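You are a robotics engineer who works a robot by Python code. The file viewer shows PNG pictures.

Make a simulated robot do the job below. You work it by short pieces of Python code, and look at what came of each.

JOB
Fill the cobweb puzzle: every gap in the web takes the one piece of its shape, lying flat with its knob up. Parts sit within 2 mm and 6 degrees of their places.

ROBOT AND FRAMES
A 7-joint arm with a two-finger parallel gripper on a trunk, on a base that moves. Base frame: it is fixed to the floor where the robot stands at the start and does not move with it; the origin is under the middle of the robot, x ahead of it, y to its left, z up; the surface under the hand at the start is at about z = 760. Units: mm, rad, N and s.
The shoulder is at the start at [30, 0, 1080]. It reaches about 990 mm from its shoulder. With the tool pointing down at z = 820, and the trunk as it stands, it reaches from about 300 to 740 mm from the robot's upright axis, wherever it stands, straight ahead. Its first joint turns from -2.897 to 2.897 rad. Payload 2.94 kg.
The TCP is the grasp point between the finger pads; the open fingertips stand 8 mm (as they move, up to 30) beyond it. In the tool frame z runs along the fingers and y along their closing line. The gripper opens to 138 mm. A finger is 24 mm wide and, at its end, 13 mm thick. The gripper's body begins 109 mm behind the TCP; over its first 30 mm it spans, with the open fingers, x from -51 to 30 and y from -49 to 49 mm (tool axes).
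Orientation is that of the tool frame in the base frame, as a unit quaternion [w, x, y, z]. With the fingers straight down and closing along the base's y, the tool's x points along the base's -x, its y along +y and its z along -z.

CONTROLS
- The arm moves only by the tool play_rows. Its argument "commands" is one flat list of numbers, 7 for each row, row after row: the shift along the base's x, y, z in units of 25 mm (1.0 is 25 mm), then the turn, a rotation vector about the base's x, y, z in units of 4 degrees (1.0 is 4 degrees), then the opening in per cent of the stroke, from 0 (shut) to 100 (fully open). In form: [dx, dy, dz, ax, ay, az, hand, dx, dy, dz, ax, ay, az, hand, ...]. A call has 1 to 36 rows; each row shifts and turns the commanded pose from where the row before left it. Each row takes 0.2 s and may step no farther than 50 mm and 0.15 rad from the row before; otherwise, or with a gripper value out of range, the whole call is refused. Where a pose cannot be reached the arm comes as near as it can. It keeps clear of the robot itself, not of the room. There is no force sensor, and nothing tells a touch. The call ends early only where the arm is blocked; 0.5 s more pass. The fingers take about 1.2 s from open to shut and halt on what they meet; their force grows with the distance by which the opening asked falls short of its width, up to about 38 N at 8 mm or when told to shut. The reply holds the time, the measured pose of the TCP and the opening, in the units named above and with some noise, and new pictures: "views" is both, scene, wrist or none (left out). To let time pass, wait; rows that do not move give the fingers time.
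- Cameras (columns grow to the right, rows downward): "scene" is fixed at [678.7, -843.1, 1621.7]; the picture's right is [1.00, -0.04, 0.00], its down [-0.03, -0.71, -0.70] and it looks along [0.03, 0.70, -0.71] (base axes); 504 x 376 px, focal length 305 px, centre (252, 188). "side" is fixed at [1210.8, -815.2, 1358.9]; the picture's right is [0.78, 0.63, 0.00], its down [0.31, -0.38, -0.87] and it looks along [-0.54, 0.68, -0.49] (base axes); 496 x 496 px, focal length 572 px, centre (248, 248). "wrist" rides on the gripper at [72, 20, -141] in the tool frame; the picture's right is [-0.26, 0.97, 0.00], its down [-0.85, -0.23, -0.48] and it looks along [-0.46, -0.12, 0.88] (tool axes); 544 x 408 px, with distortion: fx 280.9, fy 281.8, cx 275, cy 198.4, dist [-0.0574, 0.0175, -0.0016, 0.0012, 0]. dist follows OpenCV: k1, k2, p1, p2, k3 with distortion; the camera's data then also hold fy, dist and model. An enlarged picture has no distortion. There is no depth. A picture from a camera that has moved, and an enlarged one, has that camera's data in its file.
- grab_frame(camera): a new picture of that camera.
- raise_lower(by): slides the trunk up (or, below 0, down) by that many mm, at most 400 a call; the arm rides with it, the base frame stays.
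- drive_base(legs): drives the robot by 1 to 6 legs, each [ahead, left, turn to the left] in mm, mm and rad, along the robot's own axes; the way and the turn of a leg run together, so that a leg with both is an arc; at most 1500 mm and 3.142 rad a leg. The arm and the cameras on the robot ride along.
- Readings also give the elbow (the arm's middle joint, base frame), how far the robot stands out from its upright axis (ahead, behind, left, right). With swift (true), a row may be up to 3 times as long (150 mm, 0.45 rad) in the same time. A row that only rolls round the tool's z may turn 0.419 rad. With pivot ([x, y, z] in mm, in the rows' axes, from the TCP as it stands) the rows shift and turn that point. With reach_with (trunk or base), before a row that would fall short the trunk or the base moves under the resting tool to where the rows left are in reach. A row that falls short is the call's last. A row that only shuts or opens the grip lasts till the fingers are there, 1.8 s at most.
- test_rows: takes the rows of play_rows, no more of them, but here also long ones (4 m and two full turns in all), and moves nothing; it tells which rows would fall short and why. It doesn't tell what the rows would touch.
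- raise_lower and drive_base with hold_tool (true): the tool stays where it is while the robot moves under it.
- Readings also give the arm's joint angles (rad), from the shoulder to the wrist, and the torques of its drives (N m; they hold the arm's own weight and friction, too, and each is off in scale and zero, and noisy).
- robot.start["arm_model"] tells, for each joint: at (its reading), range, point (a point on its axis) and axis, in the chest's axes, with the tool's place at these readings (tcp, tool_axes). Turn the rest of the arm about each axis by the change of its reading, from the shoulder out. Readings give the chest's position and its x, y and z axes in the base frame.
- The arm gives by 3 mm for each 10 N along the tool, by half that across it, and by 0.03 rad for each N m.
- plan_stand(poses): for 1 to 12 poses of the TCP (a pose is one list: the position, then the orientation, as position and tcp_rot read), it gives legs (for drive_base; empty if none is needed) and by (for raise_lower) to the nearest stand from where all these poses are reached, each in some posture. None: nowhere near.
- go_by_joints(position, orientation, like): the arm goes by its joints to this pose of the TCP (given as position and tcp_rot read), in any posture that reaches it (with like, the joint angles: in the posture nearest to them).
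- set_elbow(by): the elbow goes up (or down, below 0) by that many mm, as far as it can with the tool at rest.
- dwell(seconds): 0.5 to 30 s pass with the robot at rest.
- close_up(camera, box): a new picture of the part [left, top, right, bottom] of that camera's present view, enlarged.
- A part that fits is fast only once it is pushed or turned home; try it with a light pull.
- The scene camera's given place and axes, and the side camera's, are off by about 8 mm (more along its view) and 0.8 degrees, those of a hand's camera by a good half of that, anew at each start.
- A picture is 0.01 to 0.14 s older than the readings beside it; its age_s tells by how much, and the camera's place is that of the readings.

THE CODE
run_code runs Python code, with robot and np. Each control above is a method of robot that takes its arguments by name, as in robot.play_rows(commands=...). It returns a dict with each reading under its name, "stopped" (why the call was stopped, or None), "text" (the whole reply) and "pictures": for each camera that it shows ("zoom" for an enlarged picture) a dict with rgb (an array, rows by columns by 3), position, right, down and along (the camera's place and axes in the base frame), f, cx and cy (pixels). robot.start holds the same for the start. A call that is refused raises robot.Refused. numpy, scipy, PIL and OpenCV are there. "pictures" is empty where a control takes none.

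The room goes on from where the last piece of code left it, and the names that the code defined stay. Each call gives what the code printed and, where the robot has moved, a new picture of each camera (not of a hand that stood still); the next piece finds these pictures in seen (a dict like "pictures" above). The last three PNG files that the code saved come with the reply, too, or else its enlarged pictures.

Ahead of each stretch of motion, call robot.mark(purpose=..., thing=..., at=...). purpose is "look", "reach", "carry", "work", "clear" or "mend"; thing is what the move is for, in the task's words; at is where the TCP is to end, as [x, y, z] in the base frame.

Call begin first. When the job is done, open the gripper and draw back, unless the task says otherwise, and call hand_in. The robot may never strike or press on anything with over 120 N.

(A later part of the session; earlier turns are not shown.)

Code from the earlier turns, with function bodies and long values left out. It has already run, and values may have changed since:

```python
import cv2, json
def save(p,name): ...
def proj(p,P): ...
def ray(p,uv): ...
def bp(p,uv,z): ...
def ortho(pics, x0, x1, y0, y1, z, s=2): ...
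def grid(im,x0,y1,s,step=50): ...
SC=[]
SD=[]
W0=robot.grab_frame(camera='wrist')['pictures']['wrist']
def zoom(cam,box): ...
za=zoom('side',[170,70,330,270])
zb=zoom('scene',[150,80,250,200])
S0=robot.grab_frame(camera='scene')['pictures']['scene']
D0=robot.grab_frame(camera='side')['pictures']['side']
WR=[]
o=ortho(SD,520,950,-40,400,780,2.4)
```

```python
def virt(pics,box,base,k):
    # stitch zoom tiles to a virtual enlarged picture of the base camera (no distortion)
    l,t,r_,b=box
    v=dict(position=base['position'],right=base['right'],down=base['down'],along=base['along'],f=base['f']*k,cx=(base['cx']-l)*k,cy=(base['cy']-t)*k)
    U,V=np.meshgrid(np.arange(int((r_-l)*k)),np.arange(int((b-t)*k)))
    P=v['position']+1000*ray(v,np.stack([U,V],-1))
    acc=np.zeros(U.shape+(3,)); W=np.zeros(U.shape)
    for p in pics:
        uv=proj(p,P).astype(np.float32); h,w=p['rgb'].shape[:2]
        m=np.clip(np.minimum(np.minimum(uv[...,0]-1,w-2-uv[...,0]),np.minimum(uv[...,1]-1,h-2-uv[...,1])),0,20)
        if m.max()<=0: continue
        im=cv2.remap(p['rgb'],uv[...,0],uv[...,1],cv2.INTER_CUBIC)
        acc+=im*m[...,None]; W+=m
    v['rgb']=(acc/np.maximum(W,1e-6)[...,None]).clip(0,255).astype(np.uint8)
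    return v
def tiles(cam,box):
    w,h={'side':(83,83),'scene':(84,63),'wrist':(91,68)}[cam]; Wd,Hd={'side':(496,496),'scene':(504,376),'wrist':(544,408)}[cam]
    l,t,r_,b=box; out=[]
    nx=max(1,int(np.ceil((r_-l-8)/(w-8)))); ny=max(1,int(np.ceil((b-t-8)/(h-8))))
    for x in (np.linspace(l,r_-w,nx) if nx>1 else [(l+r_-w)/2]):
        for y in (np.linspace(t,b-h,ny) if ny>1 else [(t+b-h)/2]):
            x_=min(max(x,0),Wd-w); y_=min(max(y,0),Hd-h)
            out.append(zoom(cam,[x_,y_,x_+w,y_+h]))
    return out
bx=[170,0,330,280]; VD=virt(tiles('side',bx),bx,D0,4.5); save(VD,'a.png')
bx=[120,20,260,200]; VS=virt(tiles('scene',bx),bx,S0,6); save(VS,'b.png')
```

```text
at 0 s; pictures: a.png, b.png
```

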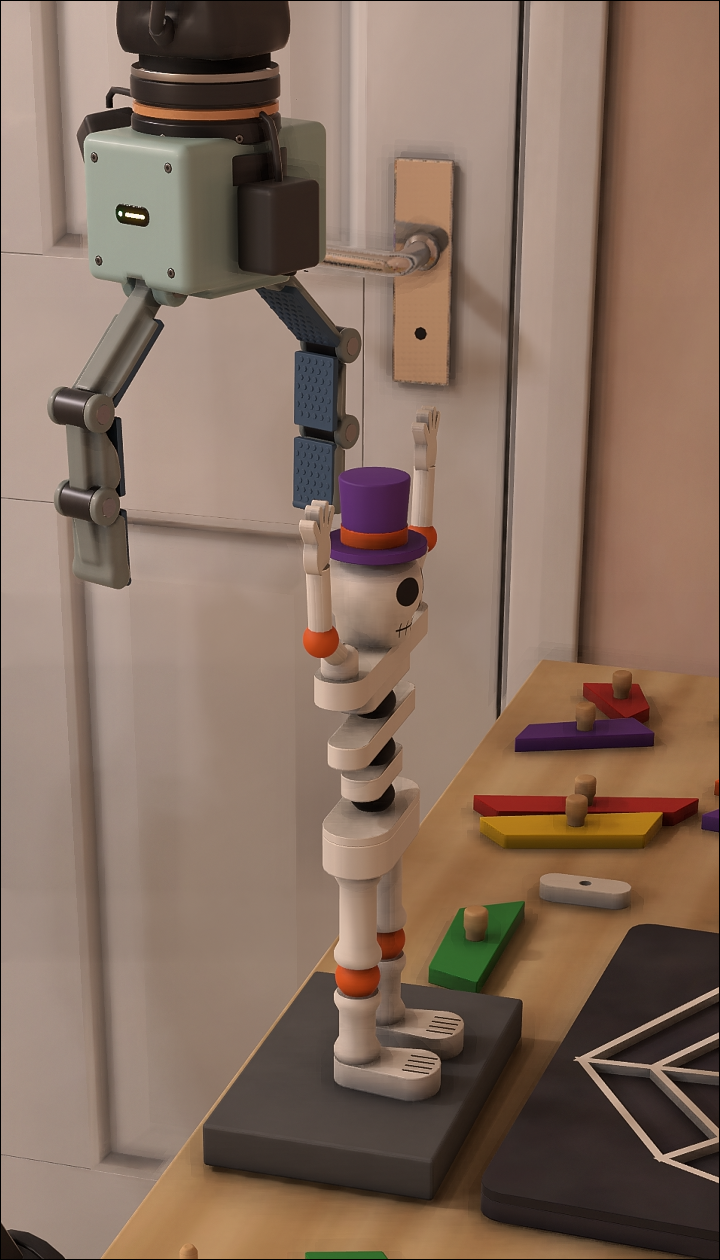

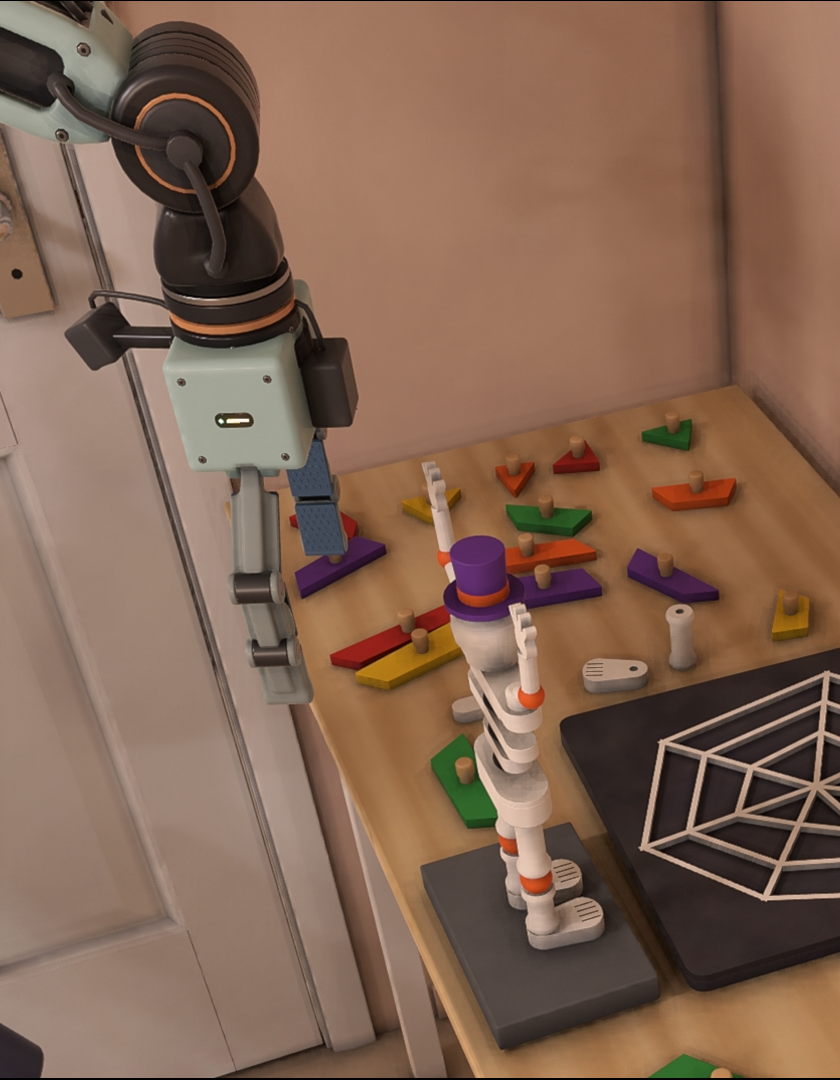

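```python
from scipy.optimize import least_squares
from scipy.spatial.transform import Rotation as Rot
def o2w(pt,x0,y1,s,z): return np.array([x0+pt[0]/s,y1-pt[1]/s,z])
obs=[] # (name, cam, unit ray in base frame by nominal camera, sigma rad)
CAM={'scene':S0,'side':D0,'wrist':W0}
def add_o(cam,d,x0,y1,s,z,sig=0.0006):
    for n,pt in d.items():
        v=o2w(pt,x0,y1,s,z)-CAM[cam]['position']; obs.append((n,cam,v/np.linalg.norm(v),sig))
def add_v(cam,V,d,sig=0.001):
    for n,pt in d.items():
        v=ray(V,np.array(pt,float)); obs.append((n,cam,v/np.linalg.norm(v),sig))
add_o('wrist',dict(A3=(652,277),A2=(645,345),A1=(638,411),B3=(841,383),B2=(773,426),B1=(714,465),C3=(857,576),C2=(788,560),D3=(763,733),D2=(719,665),F3=(403,633),F2=(460,606),F1=(522,574),G3=(426,424),G2=(481,451),G1=(541,482)),380,480,1.8,780,0.001)
add_o('wrist',dict(sFL=(126,670),sFR=(316,593),sNL=(249,949),kY=(79,165),kG=(171,467),elF=(677,525),hole=(173,307),g16a=(551,1094),g16k=(508,1039)),380,480,1.8,780,0.003)
add_o('scene',dict(O=(536,514),A3=(574,178),A2=(564,269),A1=(553,361),B3=(828,321),B2=(736,382),B1=(657,434),C3=(848,587),C2=(755,566),C1=(670,545),D3=(720,802),D2=(659,708),D1=(616,641),E3=(436,803),E2=(466,718),E1=(501,617),F3=(235,668),F2=(313,628),F1=(398,585),G3=(266,376),G2=(342,414),G1=(423,456),foot=(209,148),skull=(773,984),k17=(909,928)),520,420,2.4,780)
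add_o('side',dict(O=(529,578),A3=(569,262),A2=(559,347),A1=(548,434),B3=(812,403),B2=(725,457),B1=(647,505),C3=(832,656),C2=(742,633),C1=(660,611),D3=(707,857),D2=(649,768),D1=(607,701),E3=(431,854),E2=(459,774),E1=(495,677),F3=(235,721),F2=(313,684),F1=(395,643),G3=(268,443),G2=(342,482),G1=(422,523),foot=(225,231),skull=(708,1009),k17=(873,974),bone=(228,4)),520,400,2.4,780)
add_v('side',VD,dict(TL=(94,157),TR=(168,168),BL=(98,260),BR=(171,272),hat=(376,476),hN=(322,503),hF=(430,409),elN=(321,641),knee=(357,979),sNL=(204,1124),sNR=(433,1158),sFL=(318,972),sFR=(521,998),kY=(576,799),kR=(585,779),kG=(475,911),door=(420,333),hole=(585,883),elF=(420,538)))
add_v('scene',VS,dict(TL=(181,382),TR=(267,379),BL=(202,459),BR=(283,457),hat=(478,551),hN=(517,606),hF=(430,464),elN=(531,696),knee=(537,882),sNL=(498,1032),sNR=(658,982),sFL=(422,866),sFR=(569,823),kY=(420,634),kR=(405,614),kG=(464,763),door=(17,273),bone=(680,611)))
add_o('scene',dict(g16a=(248,357),g16k=(190,266),b1=(556,363),b2=(580,441),b3=(603,520),b4=(492,515),f2=(353,259),rod1=(301,401),rod2=(331,476),rod3=(742,0)),550,100,1.6,768,0.001)
add_o('side',dict(b1=(503,880),b2=(517,927),b3=(531,975),b4=(464,971),f2=(379,815),rod1=(195,850),rod2=(214,900),rod3=(492,582),g16k=(267,814)),380,720,1,768,0.001)
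names=sorted({o[0] for o in obs}); ni={n:i for i,n in enumerate(names)}
webn=[n for n in names if n=='O' or (len(n)==2 and n[0] in 'ABCDEFG' and n[1] in '123')]
def tri(rs):
    A=np.zeros((3,3));b=np.zeros(3)
    for c,d in rs:
        d=d/np.linalg.norm(d);M=np.eye(3)-np.outer(d,d);A+=M;b+=M@c
    return np.linalg.solve(A,b)
P0=np.array([tri([(CAM[o[1]]['position'],o[2]) for o in obs if o[0]==n]) for n in names])
cams=['scene','side','wrist']
def res(x):
    c=x[:18].reshape(3,6); zw=x[18]; P=x[19:].reshape(-1,3); out=[]
    R=[Rot.from_rotvec(c[i,3:]).as_matrix() for i in range(3)]
    for n,cam,d,s in obs:
        i=cams.index(cam); v=P[ni[n]]-CAM[cam]['position']-c[i,:3]; v/=np.linalg.norm(v)
        out+=list((v-R[i]@d)/s)
    for i,(sp,sr) in enumerate([(6,.009),(6,.009),(3,.005)]):
        out+=list(c[i,:3]/sp)+list(c[i,3:]/sr)
    out+=[(P[ni[n],2]-zw)/0.2 for n in webn]
    sc=P[[ni[n] for n in ['TL','TR','BL','BR']]]
    out+=[(sc[:,0].mean()-427.5)/1.0,(sc[:,1].mean()-13)/2]
    out+=[(P[ni['kY'],2]-P[ni['kR'],2])/.5,(P[ni['kY'],2]-P[ni['kG'],2])/.5,(P[ni['kY'],2]-P[ni['g16k'],2])/.5,(P[ni['kY'],2]-P[ni['k17'],2])/.5]
    return np.array(out)
sol=least_squares(res,np.r_[np.zeros(18),780,P0.ravel()],loss='soft_l1',x_scale='jac')
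c=sol.x[:18].reshape(3,6); print(np.round(c[:,:3],1),np.round(np.degrees(c[:,3:]),2),sol.x[18],sol.cost)
PB=sol.x[19:].reshape(-1,3)
rr=res(sol.x)[:3*len(obs)].reshape(-1,3)
for n in names: print(n,np.round(PB[ni[n]],1),[round(float(np.linalg.norm(rr[i])),1) for i,o in enumerate(obs) if o[0]==n])
CORR={k:c[i].copy() for i,k in enumerate(cams)}
```

```text
[[-2.7 -2.2  0.3]
 [ 2.7  5.2  4.4]
 [ 0.6 -3.  -1. ]] [[-0.68  0.61  0.1 ]
 [ 0.26 -0.14  0.35]
 [-0.16  0.18 -0.42]] 775.9529218160106 25.1455107324036
A1 [736.3 245.4 776. ] [0.2, 0.3, 0.1]
A2 [740.7 282.3 776. ] [0.3, 0.3, 0.4]
A3 [744.5 319.7 775.9] [0.3, 0.3, 0.2]
B1 [778.8 215.1 776. ] [0.3, 0.2, 0.3]
B2 [811.5 236.3 775.9] [0.1, 0.4, 0.2]
B3 [848.8 259.8 776. ] [0.4, 0.3, 0.6]
BL [ 406.8   13.2 1143.3] [0.3, 0.3]
BR [ 447.7   14.6 1142.8] [0.2, 0.2]
C1 [784.5 170.1 775.9] [0.1, 0.1]
C2 [819.4 161.5 775.9] [0.3, 0.3, 0.3]
C3 [857.7 152.3 775.9] [0.3, 0.1, 0.5]
D1 [762.4 131.3 775.9] [0.2, 0.1]
D2 [780.4 103.4 776. ] [0.5, 0.5, 0.4]
D3 [805.4  65.3 775.9] [0.2, 0.0, 0.2]
E1 [714.9 141.3 776. ] [0.1, 0.1]
E2 [700.2  99.9 776. ] [0.6, 0.5]
E3 [688.3  65.7 775.9] [0.3, 0.4]
F1 [672.  155.2 775.9] [0.7, 0.4, 0.4]
F2 [637.2 137.6 775.9] [0.5, 0.2, 0.6]
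F3 [604.9 122.4 775.9] [0.7, 0.4, 1.0]
G1 [682.7 206.6 775.9] [0.7, 0.6, 0.8]
G2 [649.1 224.  776. ] [0.3, 0.6, 0.0]
G3 [618.2 239.3 776. ] [0.6, 1.1, 0.6]
O [729.1 183.4 776. ] [0.2, 0.3]
TL [ 406.6   13.5 1185.2] [0.2, 0.2]
TR [ 448.7   13.9 1185.2] [0.3, 0.3]
b1 [ 881.1 -150.   771. ] [0.2, 0.2]
b2 [ 895.9 -198.1  771.6] [0.2, 0.1]
b3 [ 910.3 -246.3  771.5] [0.2, 0.1]
b4 [ 842.4 -241.9  770.4] [0.1, 0.0]
bone [632.4 360.6 808.3] [0.1, 0.2]
door [102.2 639.2 965. ] [0.2, 0.2]
elF [ 505.3  116.5 1016.5] [0.2, 0.4]
elN [ 561.8  -23.6 1015.9] [0.1, 0.1]
f2 [756.1 -85.8 771.2] [0.1, 0.1]
foot [593.7 339.8 771.4] [0.0, 0.0]
g16a [ 692.2 -141.1  767. ] [0.9, 0.5]
g16k [ 656. -101.  784.] [0.1, 0.4, 0.4]
hF [ 501.2  127.  1072.7] [0.0, 0.0]
hN [ 560.8  -21.7 1072.8] [0.1, 0.1]
hat [ 534.2   46.3 1064.5] [0.3, 0.2]
hole [479.7 309.2 769.4] [0.3, 0.3]
k17 [881.2   4.5 784.1] [0.5, 0.3]
kG [473.5 213.1 784. ] [0.3, 0.4, 0.2]
kR [411.2 406.3 784. ] [0.3, 0.3]
kY [424.9 378.2 784. ] [0.5, 0.3, 0.7]
knee [542.8  24.5 836. ] [0.5, 0.5]
rod1 [ 716.8 -278.   904.9] [0.1, 0.1]
rod2 [ 732.4 -317.2  905.3] [0.3, 0.3]
rod3 [945.7 -67.9 904.2] [3.6, 1.9]
sFL [452.3 104.  781.6] [2.9, 0.9, 0.9]
sFR [552.9 143.9 783.1] [0.2, 0.5, 0.6]
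sNL [515.7 -52.4 781.3] [0.6, 1.4, 1.5]
sNR [617.  -14.4 783.4] [2.0, 2.2]
skull [823.2 -33.  800. ] [0.0, 0.0]
at 0 s; pictures: none, as the robot has not moved
```

```python
def fix(p,cam):
    c=CORR[cam]; R=Rot.from_rotvec(c[3:]).as_matrix(); q=dict(p)
    q['position']=p['position']+c[:3]
    for k in ('right','down','along'): q[k]=R@p[k]
    return q
SCf=[fix(p,'scene') for p in SC]; SDf=[fix(p,'side') for p in SD]; WRf=[fix(p,'wrist') for p in WR]
o=ortho(SCf,250,800,130,780,768.5,2); save(grid(o,250,780,2),'a.png')
o=ortho(SDf,250,800,130,780,768.5,2); save(grid(o,250,780,2),'b.png')
o=ortho(SCf,530,1150,-680,60,768.5,1.7); save(grid(o,530,60,1.7),'c.png')
```

```text
at 0 s; pictures: a.png, b.png, c.png
```

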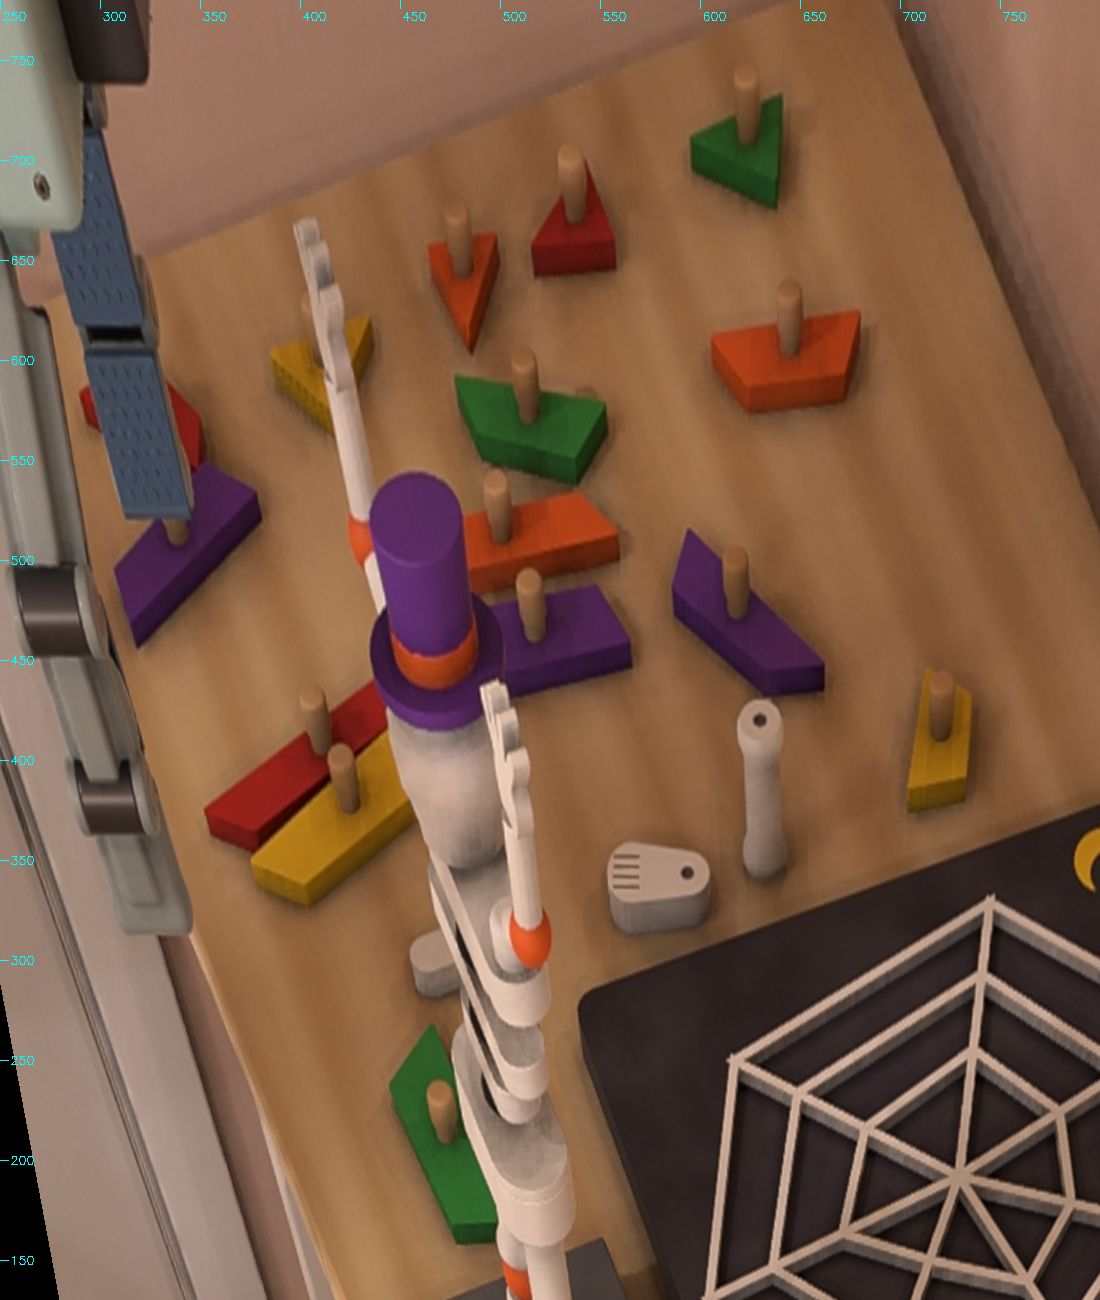

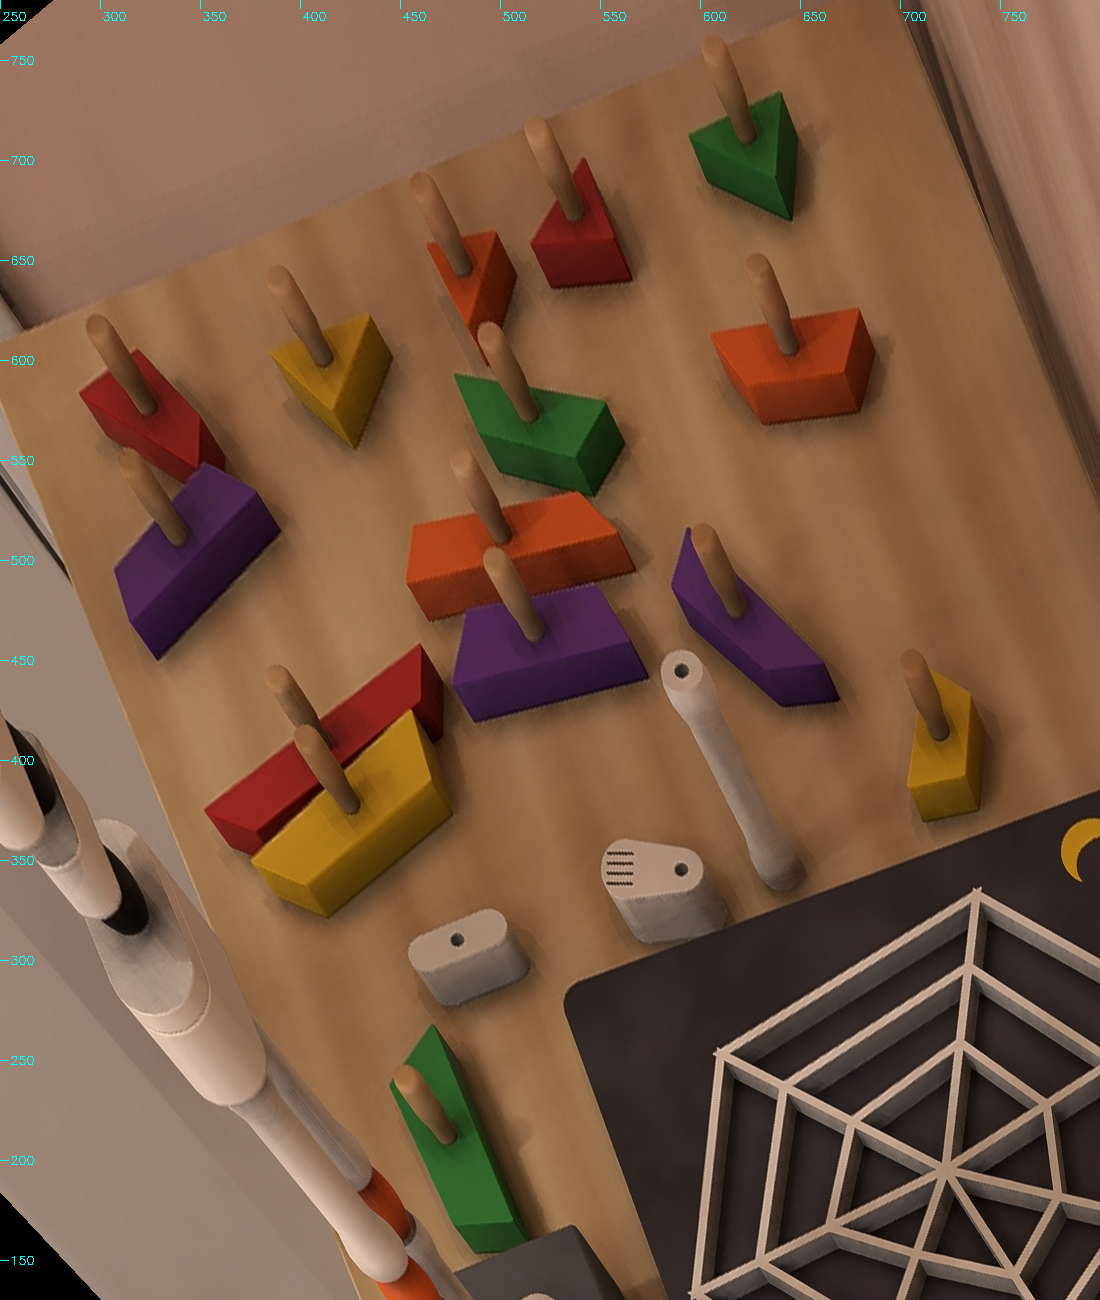

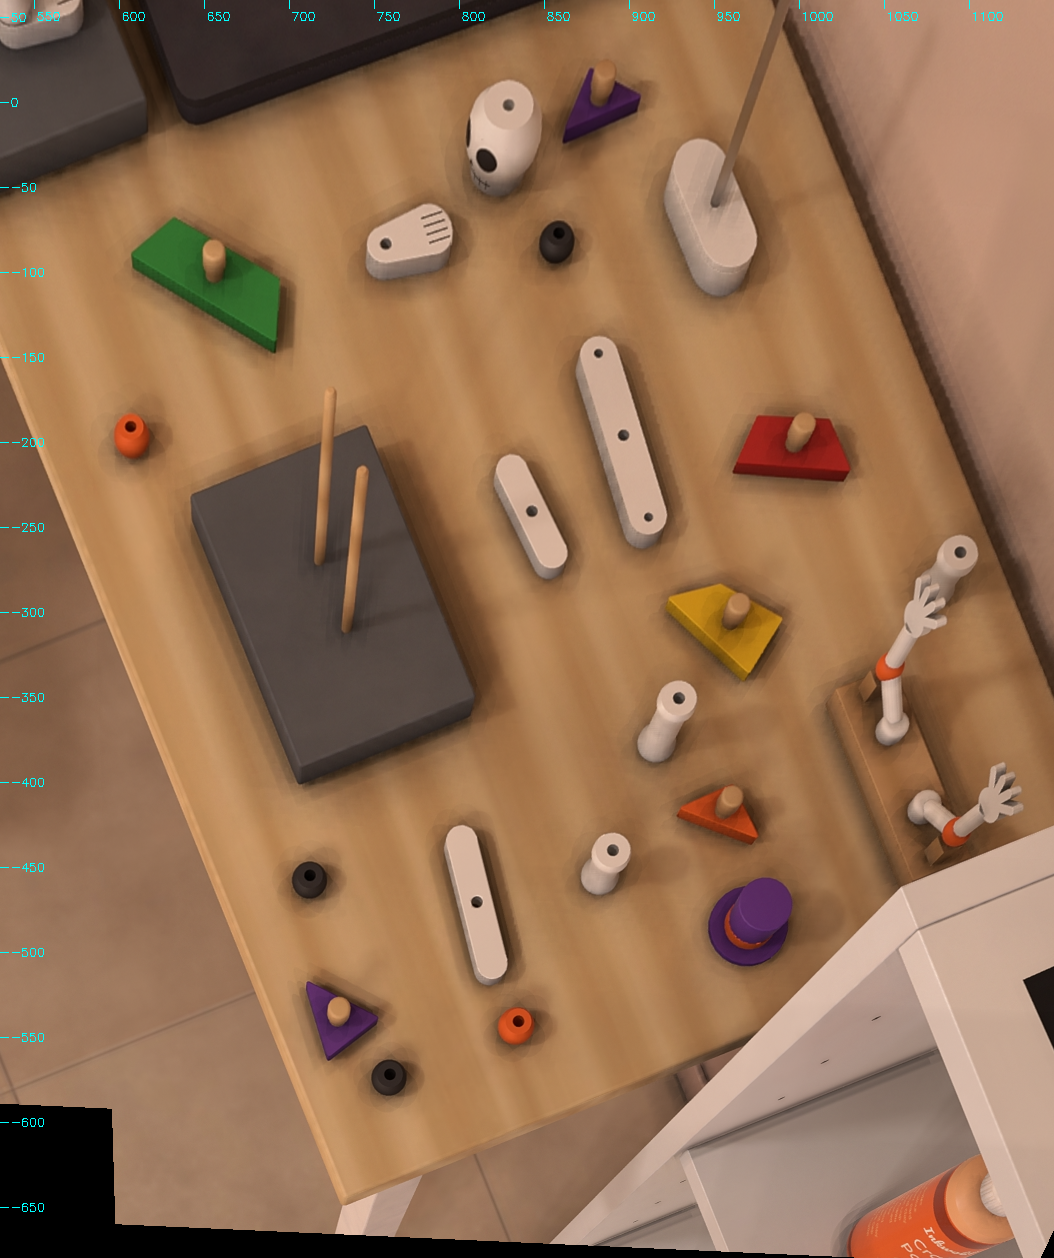

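```python
N_={1:('green',[(689,134),(781,92),(776,177)],(747,137)),2:('red',[(585,157),(614,238),(531,242)],(575,213)),3:('orange',[(427,242),(497,232),(468,322)],(463,268)),
4:('yellow',[(271,353),(371,314),(333,404)],(323,358)),5:('red',[(80,393),(137,349),(201,419),(198,460)],(148,408)),6:('purple',[(114,570),(204,461),(258,491),(134,619)],(177,537)),
7:('green',[(455,374),(606,401),(578,453),(478,432)],(529,414)),8:('orange',[(711,333),(860,309),(845,373),(748,383)],(790,348)),9:('orange',[(413,525),(579,491),(617,533),(406,583)],(501,536)),
10:('purple',[(466,611),(597,584),(630,642),(453,684)],(535,634)),11:('purple',[(688,528),(823,662),(762,669),(672,585)],(737,611)),12:('yellow',[(926,667),(971,693),(965,776),(908,783)],(940,733)),
13:('red',[(205,809),(420,644),(422,700),(255,828)],(321,748)),14:('yellow',[(251,860),(413,709),(428,777),(306,880)],(350,806)),15:('green',[(432,1024),(514,1218),(453,1222),(390,1083)],(447,1136))}
S_={16:('green',[(132,254),(174,218),(280,280),(275,342)],(213,274)),17:('purple',[(591,69),(640,96),(563,132)],(600,99)),18:('red',[(758,416),(830,419),(850,471),(733,464)],(795,444)),
19:('yellow',[(668,597),(720,584),(782,618),(747,672)],(733,619)),20:('orange',[(678,810),(728,787),(757,836)],(727,810)),21:('purple',[(307,982),(377,1018),(328,1057)],(338,1018))}
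def area(P): return 0.5*np.sum(P[:,0]*np.roll(P[:,1],-1)-P[:,1]*np.roll(P[:,0],-1))
def ccw(P): P=np.array(P,float); return P if area(P)>0 else P[::-1]
def centroid(P):
    Q=np.roll(P,-1,0); c=P[:,0]*Q[:,1]-P[:,1]*Q[:,0]; return ((P+Q)*c[:,None]).sum(0)/(3*c.sum())
def inset(P,d):
    E=np.roll(P,-1,0)-P; E/=np.linalg.norm(E,axis=1)[:,None]; n=np.stack([-E[:,1],E[:,0]],1); b=(n*P).sum(1)+d
    return np.array([np.linalg.solve(np.array([n[i-1],n[i]]),np.array([b[i-1],b[i]])) for i in range(len(P))])
PC={}
for D,(x0,y1,s) in ((N_,(250,780,2)),(S_,(530,60,1.7))):
    for k,(col,poly,kn) in D.items():
        PC[k]=dict(col=col,poly=ccw([o2w(p,x0,y1,s,0)[:2] for p in poly]),knob=o2w(kn,x0,y1,s,0)[:2])
NODE={n:PB[ni[n],:2].copy() for n in webn}
SP='ABCDEFG'
def gapnodes(g):
    a,b,r=g[0],g[1],int(g[2])
    return ['O',b+'1',a+'1'] if r==1 else [a+str(r-1),b+str(r-1),b+str(r),a+str(r)]
GAPS=[SP[i]+SP[(i+1)%7]+str(r) for i in range(7) for r in (1,2,3)]
def gappoly(g,NODE): return ccw([NODE[n] for n in gapnodes(g)])
def R2(a): return np.array([[np.cos(a),-np.sin(a)],[np.sin(a),np.cos(a)]])
def rigid(A,B):
    a=A-A.mean(0);b=B-B.mean(0); th=np.arctan2((a[:,0]*b[:,1]-a[:,1]*b[:,0]).sum(),(a*b).sum())
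    t=B.mean(0)-R2(th)@A.mean(0); return th,t,np.sqrt((((A@R2(th).T+t)-B)**2).sum(1).mean())
from scipy.optimize import linear_sum_assignment
for d in (2.5,3,3.5,4):
    C=np.full((21,21),99.); I={}
    for i,k in enumerate(PC):
        for j,g in enumerate(GAPS):
            G=inset(gappoly(g,NODE),d); P=PC[k]['poly']
            if len(G)!=len(P): continue
            e=[rigid(np.roll(P,s,0),G)[2] for s in range(len(P))]; C[i,j]=min(e); I[i,j]=(int(np.argmin(e)),sorted(e)[1])
    a,b=linear_sum_assignment(C); print(d,C[a,b].mean())
    if d==3: 
        for i,j in zip(a,b):
            k=i+1; P=np.roll(PC[k]['poly'],I[i,j][0],0); PC[k]['poly']=P; PC[k]['gap']=GAPS[j]; G=inset(gappoly(GAPS[j],NODE),3)
            th,t,e=rigid(P,G); PC[k]['turn']=th; PC[k]['dest']=R2(th)@PC[k]['knob']+t
            print(k,PC[k]['col'],GAPS[j],'err %.1f 2nd gap %.1f 2nd rot %.1f'%(e,sorted(C[i])[1],I[i,j][1]),'turn %.0f'%np.degrees(th),PC[k]['knob'].round(),PC[k]['dest'].round(),'knob-centroid',(PC[k]['knob']-centroid(P)).round(1))
```

```text
2.5 1.5002846029493289
3 0.9953930477416105
1 green AB1 err 0.3 2nd gap 2.5 2nd rot 4.6 turn 59 [624. 712.] [749. 213.] knob-centroid [-0.8 -1.3]
2 red FG1 err 0.6 2nd gap 2.8 2nd rot 5.8 turn 149 [538. 674.] [695. 182.] knob-centroid [-0.8 -0.3]
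3 orange CD1 err 0.9 2nd gap 1.4 2nd rot 7.3 turn -130 [482. 646.] [759. 163.] knob-centroid [-0.5 -1.3]
4 yellow GA1 err 1.4 2nd gap 2.4 2nd rot 7.2 turn 15 [412. 601.] [715. 211.] knob-centroid [-1.  -0.5]
5 red DE2 err 2.3 2nd gap 4.7 2nd rot 14.1 turn 34 [324. 576.] [738. 116.] knob-centroid [ 0.  -2.6]
6 purple EF3 err 1.4 2nd gap 4.1 2nd rot 10.6 turn -81 [338. 512.] [657. 106.] knob-centroid [-1.6 -1.6]
7 green FG2 err 1.1 2nd gap 2.0 2nd rot 13.6 turn 92 [514. 573.] [660. 181.] knob-centroid [-0.5 -0.4]
8 orange AB2 err 0.5 2nd gap 1.6 2nd rot 13.4 turn -42 [645. 606.] [767. 246.] knob-centroid [-0.9 -0.4]
9 orange FG3 err 0.8 2nd gap 3.4 2nd rot 12.2 turn -110 [500. 512.] [626. 183.] knob-centroid [-0.7 -0.8]
10 purple CD3 err 0.8 2nd gap 3.7 2nd rot 12.8 turn 45 [518. 463.] [817. 119.] knob-centroid [-0.4 -0.9]
11 purple GA2 err 1.0 2nd gap 3.3 2nd rot 17.0 turn 78 [618. 474.] [702. 240.] knob-centroid [ 0.1 -1. ]
12 yellow CD2 err 1.0 2nd gap 3.4 2nd rot 9.6 turn 155 [720. 414.] [789. 143.] knob-centroid [-0.4 -1.1]
13 red GA3 err 1.1 2nd gap 12.6 2nd rot 15.8 turn -5 [410. 406.] [686. 265.] knob-centroid [-2.  -1.8]
14 yellow AB3 err 1.4 2nd gap 3.1 2nd rot 15.5 turn -73 [425. 377.] [787. 274.] knob-centroid [-0.2 -1.2]
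15 green DE3 err 1.0 2nd gap 3.2 2nd rot 15.1 turn -113 [474. 212.] [744.  84.] knob-centroid [-0.6 -0.6]
16 green BC3 err 0.4 2nd gap 3.7 2nd rot 13.6 turn 126 [ 655. -101.] [835. 201.] knob-centroid [-1.3  0.7]
17 purple DE1 err 1.4 2nd gap 2.6 2nd rot 8.8 turn 100 [883.   2.] [735. 153.] knob-centroid [1.2 0. ]
18 red BC2 err 1.5 2nd gap 3.2 2nd rot 12.9 turn 100 [ 998. -201.] [799. 197.] knob-centroid [1.2 0.3]
19 yellow EF2 err 0.5 2nd gap 4.7 2nd rot 13.1 turn 12 [ 961. -304.] [684. 133.] knob-centroid [1.8 1.2]
20 orange EF1 err 1.0 2nd gap 2.8 2nd rot 11.0 turn -136 [ 958. -416.] [704. 157.] knob-centroid [3.5 0.6]
21 purple BC1 err 0.5 2nd gap 1.8 2nd rot 6.1 turn 60 [ 729. -539.] [764. 190.] knob-centroid [0.4 0.6]
3.5 1.1335749791304384
4 1.7537451257165888
at 0 s; pictures: none, as the robot has not moved
```

```python
bx=[0,60,210,460]; VD2=virt(tiles('side',bx),bx,D0,3); save(VD2,'a.png')
bx=[0,90,215,330]; VS2=virt(tiles('scene',bx),bx,S0,5); save(VS2,'b.png')
```

```text
at 0 s; pictures: a.png, b.png
```

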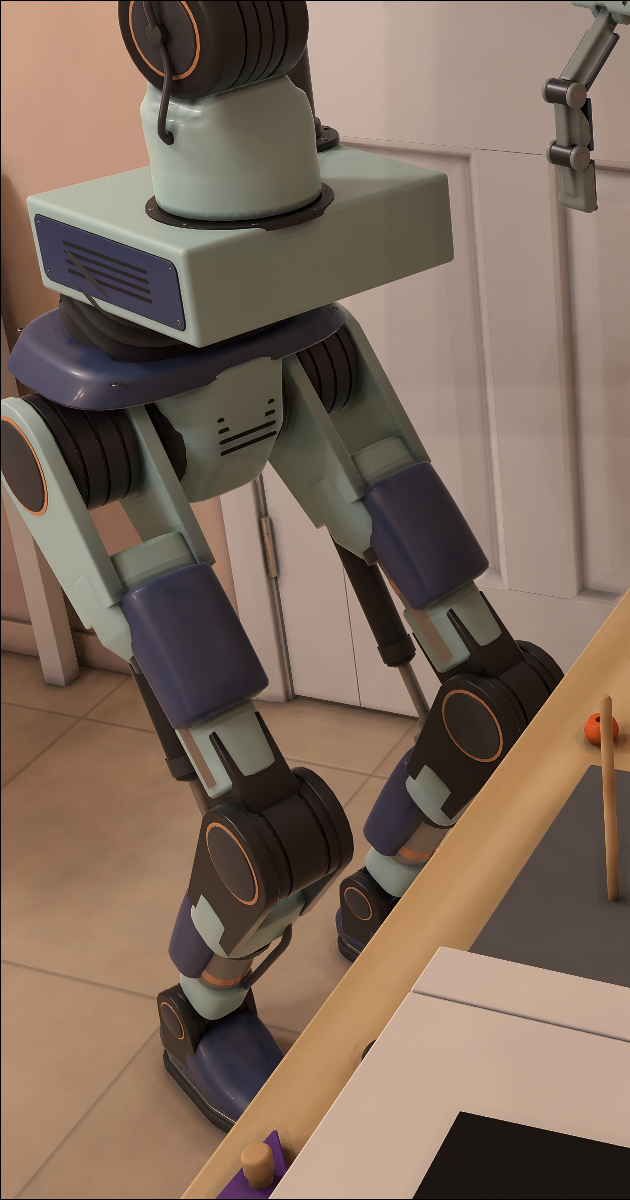

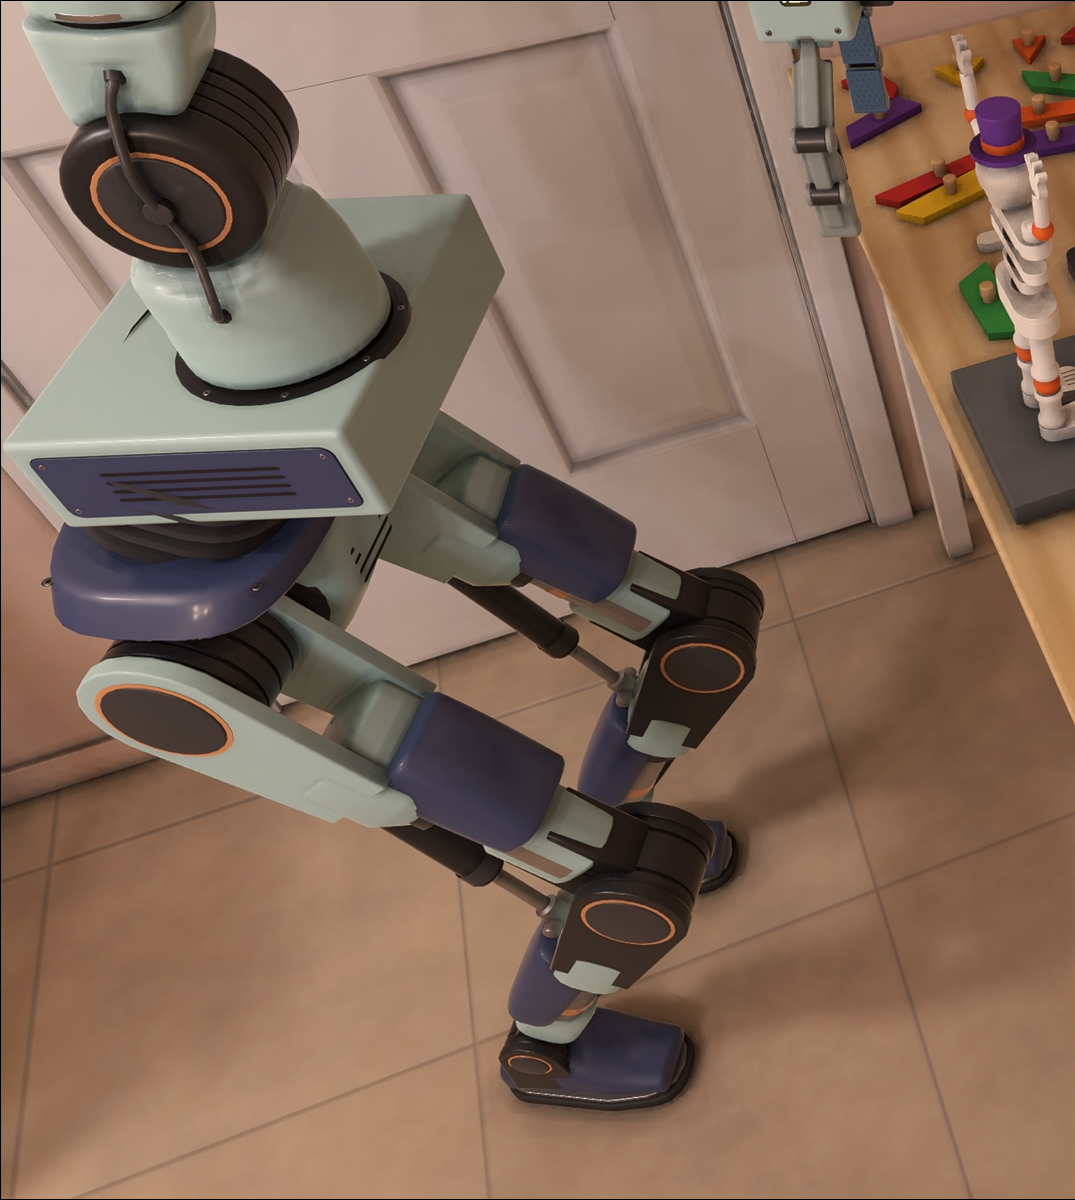

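```python
TH=np.radians(21.4); U=np.array([np.cos(TH),np.sin(TH)]); V=np.array([-np.sin(TH),np.cos(TH)])
def uv(p): p=np.asarray(p); return np.array([p[:2]@U,p[:2]@V])
def xy(u,v): return u*U+v*V
A=fix(VD2,'side'); B=fix(VS2,'scene')
for n,a,b in [('chest FR top',(186,254),(340,435)),('chest FR bot',(196,346),(386,511)),('chest FL top',(445,174),(469,197)),('chest BR top',(27,199),(5,442)),('knee R',(232,863),(627,921)),('knee L',(472,725),(702,667)),('hip R',(22,466),(164,719)),('ankle R',(172,1020),(529,1064)),('thigh pad top',(208,567),(438,695)),('thigh pad bot',(266,683),(562,757))]:
    P=tri([(A['position'],ray(A,a)),(B['position'],ray(B,b))]); print(n,P.round(),np.round(proj(A,P)-a,1))
for n,b in [('door bottom',(860,522)),('door bottom2',(420,662)),('skirting',(912,517)),('table leg',(968,552)),('skirt left',(0,806))]:
    P=bp(B,b,0); print(n,P.round(),uv(P).round())
S0f=fix(S0,'scene'); D0f=fix(D0,'side')
P=tri([(S0f['position'],ray(S0f,(960/2.5,732/2.5))),(D0f['position'],ray(D0f,(325/2.2,828/2.2)))]); print('shelf corner',P.round(),uv(P).round())
for n in ['hF','hN','hat','elF','elN','rod1','rod2','rod3','bone','skull','door']: print(n,uv(PB[ni[n]]).round(),PB[ni[n],2].round())
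def quat(yaw,tilt=0):
    # yaw=0: start orientation; camera on the side -x
    R=Rot.from_euler('z',yaw)*Rot.from_quat([0,1,0,0]); q=R.as_quat(); return [q[3],q[0],q[1],q[2]]
poses=[list(PC[k]['knob'])+[804]+quat(TH) for k in (1,5,6,15)]+[list(PC[k]['dest'])+[804]+quat(TH) for k in (16,10,15,14)]
print(robot.plan_stand(poses=[[float(x) for x in p] for p in poses]))
```

```text
chest FR top [  97. -103.  930.] [-0.3  0.2]
chest FR bot [  96. -106.  857.] [ 1.2 -1.2]
chest FL top [101. 156. 934.] [-0.3  0.3]
chest BR top [-118. -104.  932.] [ 2. -2.]
knee R [ 145. -183.  417.] [ 0.4 -0.4]
knee L [153.  89. 420.] [ 0.2 -0.2]
hip R [-101. -168.  715.] [ 0.4 -0.4]
ankle R [ -60. -161.   94.] [ 0.2 -0.2]
thigh pad top [ 40. -94. 633.] [ 0.1 -0.1]
thigh pad bot [ 110. -100.  546.] [ 0.9 -0.9]
door bottom [145. 668.  -0.] [379. 569.]
door bottom2 [-410.  443.    0.] [-220.  562.]
skirting [219. 674.   0.] [450. 547.]
table leg [307. 602.   0.] [505. 448.]
skirt left [-858.  242.    0.] [-710.  539.]
shelf corner [ 937. -594. 1054.] [ 655. -895.]
hF [513. -65.] 1073.0
hN [ 514. -225.] 1073.0
hat [ 514. -152.] 1065.0
elF [513. -76.] 1017.0
elN [ 514. -227.] 1016.0
rod1 [ 566. -520.] 905.0
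rod2 [ 566. -563.] 905.0
rod3 [ 856. -408.] 904.0
bone [720. 105.] 808.0
skull [ 754. -331.] 800.0
door [328. 558.] 965.0
{'stopped': None, 'text': 'legs: [[300.0, 225.0, 0.0]]\nby: -300.0', 'legs': [[300.0, 225.0, 0.0]], 'by': -300.0, 'pictures': {}}
at 0 s; pictures: scene, wrist, side
```

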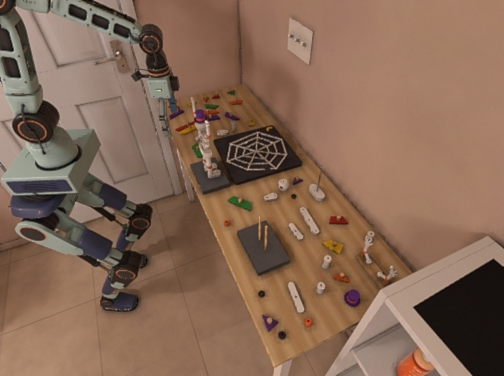

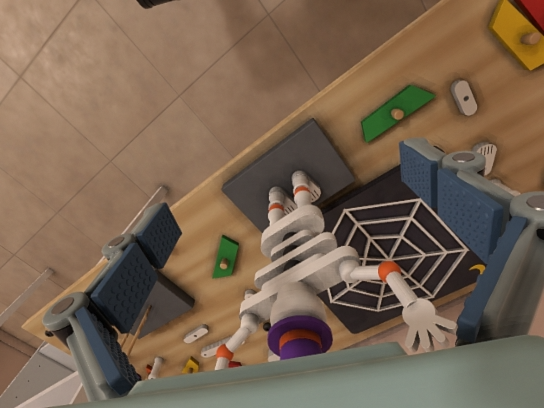

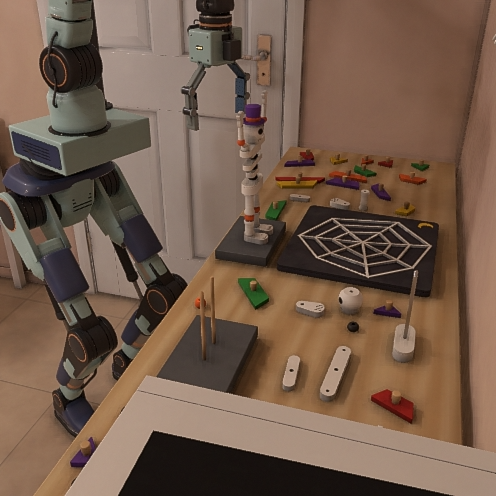

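```python
import time
AM=robot.start['arm_model']; q_at=np.array(AM['at']); AP=np.array(AM['point']); AX=np.array(AM['axis']); AX/=np.linalg.norm(AX,axis=1)[:,None]
RNG=np.array(AM['range']); TCP0=np.array(AM['tcp']); TA0=np.array(AM['tool_axes']).T
def fk(q):
    R=np.eye(3); t=np.zeros(3); pts=[]
    for i in range(7):
        pts.append(R@AP[i]+t); Ri=Rot.from_rotvec(AX[i]*(q[i]-q_at[i])).as_matrix()
        t=R@(AP[i]-Ri@AP[i])+t; R=R@Ri
    return R@TCP0+t,R@TA0,np.array(pts)
def Rtool(yaw): return Rot.from_euler('z',yaw).as_matrix()@np.diag([-1.,1,-1])
def ik(p,R,base,q0=None):
    Rb=Rot.from_euler('z',base[2]).as_matrix(); pl=Rb.T@(np.asarray(p)-[base[0],base[1],1080]); Rl=Rb.T@R
    if q0 is None:
        q0=q_at.copy(); az=np.arctan2(pl[1],pl[0]-30); q0[0]=-az; yw=np.arctan2(-Rl[1,0],-Rl[0,0]); q0[6]=(az-yw+np.pi)%(2*np.pi)-np.pi
    def f(q):
        a,b,_=fk(q); return np.r_[a-pl,200*Rot.from_matrix(b@Rl.T).as_rotvec(),5*q[2]]
    s=least_squares(f,np.clip(q0,RNG[:,0]+1e-3,RNG[:,1]-1e-3),bounds=(RNG[:,0],RNG[:,1]))
    return s.x,np.linalg.norm(s.fun[:6]),fk(s.x)[2]@Rb.T+[base[0],base[1],1080]
W0f=fix(W0,'wrist')
for px in [(975,835),(1022,838),(1065,822),(1095,785),(935,650),(965,755)]:
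    d=ray(W0f,np.array(px)/2.4); t=(513-W0f['position'][:2]@U)/(d[:2]@U); P=W0f['position']+t*d; print(uv(P).round(),P[2].round())
baseN=np.r_[xy(225,135),TH]
for k in range(1,16):
    q,e,pts=ik(np.r_[PC[k]['knob'],804],Rtool(TH),baseN); q2,e2,pts2=ik(np.r_[PC[k]['dest'],812],Rtool(TH),baseN)
    print(k,uv(PC[k]['knob']).round(),q.round(2),round(e,1),'|',uv(PC[k]['dest']).round(),q2.round(2),round(e2,1),pts2[3,2].round())
```

```text
[513. -85.] 1069.0
[513. -76.] 1073.0
[513. -67.] 1073.0
[513. -58.] 1069.0
[513. -75.] 1016.0
[513. -80.] 1050.0
1 [840. 435.] [-0.47  1.09  0.    0.99  0.    1.06  0.47] 0.0 | [775. -75.] [ 0.38  0.81  0.    1.52  0.    0.8  -0.38] 0.0 1302.0
2 [746. 431.] [-0.54  0.86 -0.    1.47  0.    0.82  0.54] 0.0 | [714. -84.] [ 0.45  0.7   0.    1.75  0.    0.69 -0.45] 0.0 1332.0
3 [684. 426.] [-0.6   0.74  0.    1.71  0.    0.69  0.6 ] 0.0 | [ 766. -125.] [ 0.47  0.84  0.    1.47  0.    0.83 -0.47] 0.0 1294.0
4 [602. 409.] [-0.67  0.6  -0.    1.99  0.    0.55  0.67] 0.0 | [743. -65.] [ 0.39  0.74  0.    1.67  0.    0.73 -0.39] 0.0 1322.0
5 [512. 418.] [-0.83  0.5  -0.    2.2   0.    0.44  0.83] 0.0 | [ 729. -161.] [ 0.56  0.81  0.    1.53  0.    0.8  -0.56] 0.0 1304.0
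6 [502. 353.] [-0.72  0.42 -0.    2.37  0.    0.34  0.72] 0.0 | [ 650. -141.] [ 0.61  0.65  0.    1.85  0.    0.64 -0.61] 0.0 1345.0
7 [688. 346.] [-0.45  0.67  0.    1.85  0.    0.62  0.45] 0.0 | [680. -72.] [ 0.45  0.64  0.    1.88  0.    0.62 -0.45] 0.0 1349.0
8 [822. 329.] [-0.33  0.92 -0.    1.34  0.    0.88  0.33] 0.0 | [804. -51.] [ 0.33  0.86  0.    1.44  0.    0.85 -0.33] 0.0 1290.0
9 [653. 294.] [-0.38  0.58 -0.    2.05  0.    0.52  0.38] 0.0 | [650. -58.] [ 0.46  0.58 -0.    2.01  0.    0.56 -0.46] 0.0 1363.0
10 [651. 242.] [-0.26  0.55 -0.    2.11  0.    0.49  0.26] 0.0 | [ 804. -187.] [ 0.53  1.01  0.    1.13  0.    1.   -0.53] 0.0 1243.0
11 [749. 216.] [-0.16  0.71  0.    1.78  0.    0.66  0.16] 0.0 | [741. -33.] [ 0.33  0.72  0.    1.72  0.    0.7  -0.33] 0.0 1329.0
12 [821. 122.] [ 0.02  0.84  0.    1.5   0.    0.8  -0.02] 0.0 | [ 786. -155.] [ 0.5   0.92  0.    1.31  0.    0.91 -0.5 ] 0.0 1271.0
13 [530. 228.] [-0.33  0.37 -0.    2.49  0.    0.28  0.33] 0.0 | [735.  -3.] [ 0.28  0.69  0.    1.78  0.    0.67 -0.28] 0.0 1336.0
14 [533. 196.] [-0.22  0.36 -0.    2.51  0.    0.27  0.22] 0.0 | [833. -32.] [ 0.28  0.91  0.    1.33  0.    0.9  -0.28] 0.0 1274.0
15 [518.  25.] [ 0.4   0.36 -0.    2.51  0.    0.27 -0.4 ] 0.0 | [ 723. -194.] [ 0.61  0.84  0.    1.47  0.    0.83 -0.61] 0.0 1295.0
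at 0 s; pictures: none, as the robot has not moved
```

```python
def brief(r):
    print({k:r[k] for k in ['stopped','clock','position','tcp_rot','opening','joint angles','elbow','robot x, y, heading','chest position'] if k in r})
robot.mark(purpose="reach",thing="puzzle pieces left of the web",at=[525,420,1019])
r=robot.drive_base(legs=[[-35,130,0.3735],[140,0,0]])
print(r['text']); print(uv(r['robot x, y, heading']),uv(r['chest position']),uv(r['position']))
```

```text
clock: 2.9
position: [449.3, 385.1, 1019.5]
tcp_rot: [-0.001, -0.186, 0.983, 0.0]
opening: 137.9
joint angles: [-0.169, 0.131, -0.017, 1.951, 0.002, 1.061, 0.152]
joint torques: [-0.93, -9.78, -1.08, -7.6, -0.21, -0.01, -0.01]
elbow: [169.8, 222.5, 1431.4]
trunk travel left (down, up): [-300.0, 154.0]
robot x, y, heading: [71.0, 171.2, 0.375]
stands out: [479.0, 283.0, 283.0, 283.0]
chest position: [73.5, 171.0, 1079.8]
chest axes: [[0.9311, 0.3647, -0.0001], [-0.3647, 0.9311, 0.0], [0.0001, 0.0001, 1.0]]
[128.5718684  133.49050399] [130.82653259 132.39210086] [558.83742772 194.61045549]
at 3 s; pictures: scene, wrist, side
```

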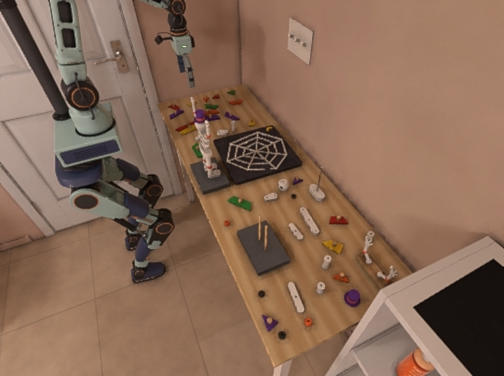

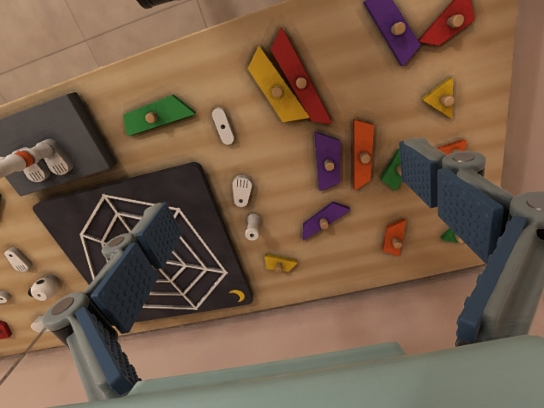

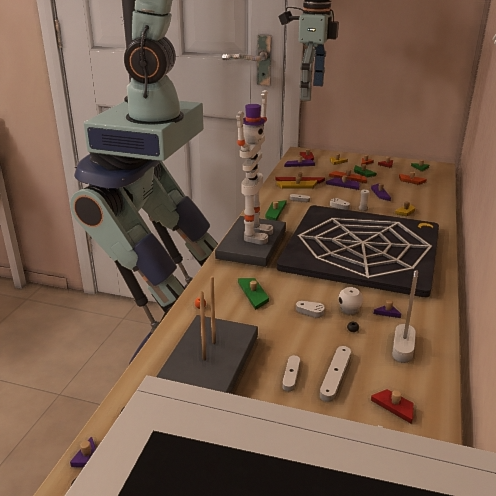

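```python
VIEWS=[]
def wrist_all(box=[0,0,544,350]):
    return tiles('wrist',box)
for i in range(3):
    g=robot.grab_frame(camera='wrist'); p=g['pictures']['wrist']; print(g['text'][:100],p['position'],p['along'],p['age_s'])
T1=wrist_all(); print([tuple(t['position']) for t in T1[:3]],len(T1))
VIEWS.append(dict(tiles=T1,r={k:v for k,v in r.items() if k!='pictures'},tag='drive1'))
robot.mark(purpose="reach",thing="puzzle pieces left of the web",at=[525,415,1019])
r=robot.drive_base(legs=[[82,0,0]])
print(r['text']); print(uv(r['chest position']),uv(r['position']))
T2=wrist_all(); VIEWS.append(dict(tiles=T2,r={k:v for k,v in r.items() if k!='pictures'},tag='drive2'))
o=ortho([fix(t,'wrist') for t in T1],250,800,130,780,768.5,2); save(grid(o,250,780,2),'a.png')
```

```text
taken [ 375.   375.6 1160.6] [ 0.4724  0.0512 -0.8799] 0.035
taken [ 375.   375.6 1160.6] [ 0.4724  0.0512 -0.8799] 0.035
taken [ 375.   375.6 1160.6] [ 0.4724  0.0512 -0.8799] 0.035
[(np.float64(375.0), np.float64(375.6), np.float64(1160.6)), (np.float64(375.0), np.float64(375.6), np.float64(1160.6)), (np.float64(375.0), np.float64(375.6), np.float64(1160.6))] 42
clock: 4.2
position: [525.1, 414.3, 1019.0]
tcp_rot: [-0.001, -0.186, 0.983, 0.0]
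opening: 137.9
joint angles: [-0.169, 0.131, -0.017, 1.951, 0.002, 1.061, 0.152]
joint torques: [-0.73, -9.66, -0.82, -7.73, -0.21, 0.04, -0.02]
elbow: [247.2, 249.1, 1432.4]
trunk travel left (down, up): [-300.0, 154.0]
robot x, y, heading: [149.5, 201.4, 0.375]
stands out: [479.0, 283.0, 283.0, 283.0]
chest position: [151.0, 199.9, 1079.3]
chest axes: [[0.9311, 0.3647, -0.0002], [-0.3647, 0.9311, 0.0], [0.0002, 0.0001, 1.0]]
[213.52829738 131.02166316] [640.06586066 194.13962506]
at 4 s; pictures: scene, wrist, side, a.png
```

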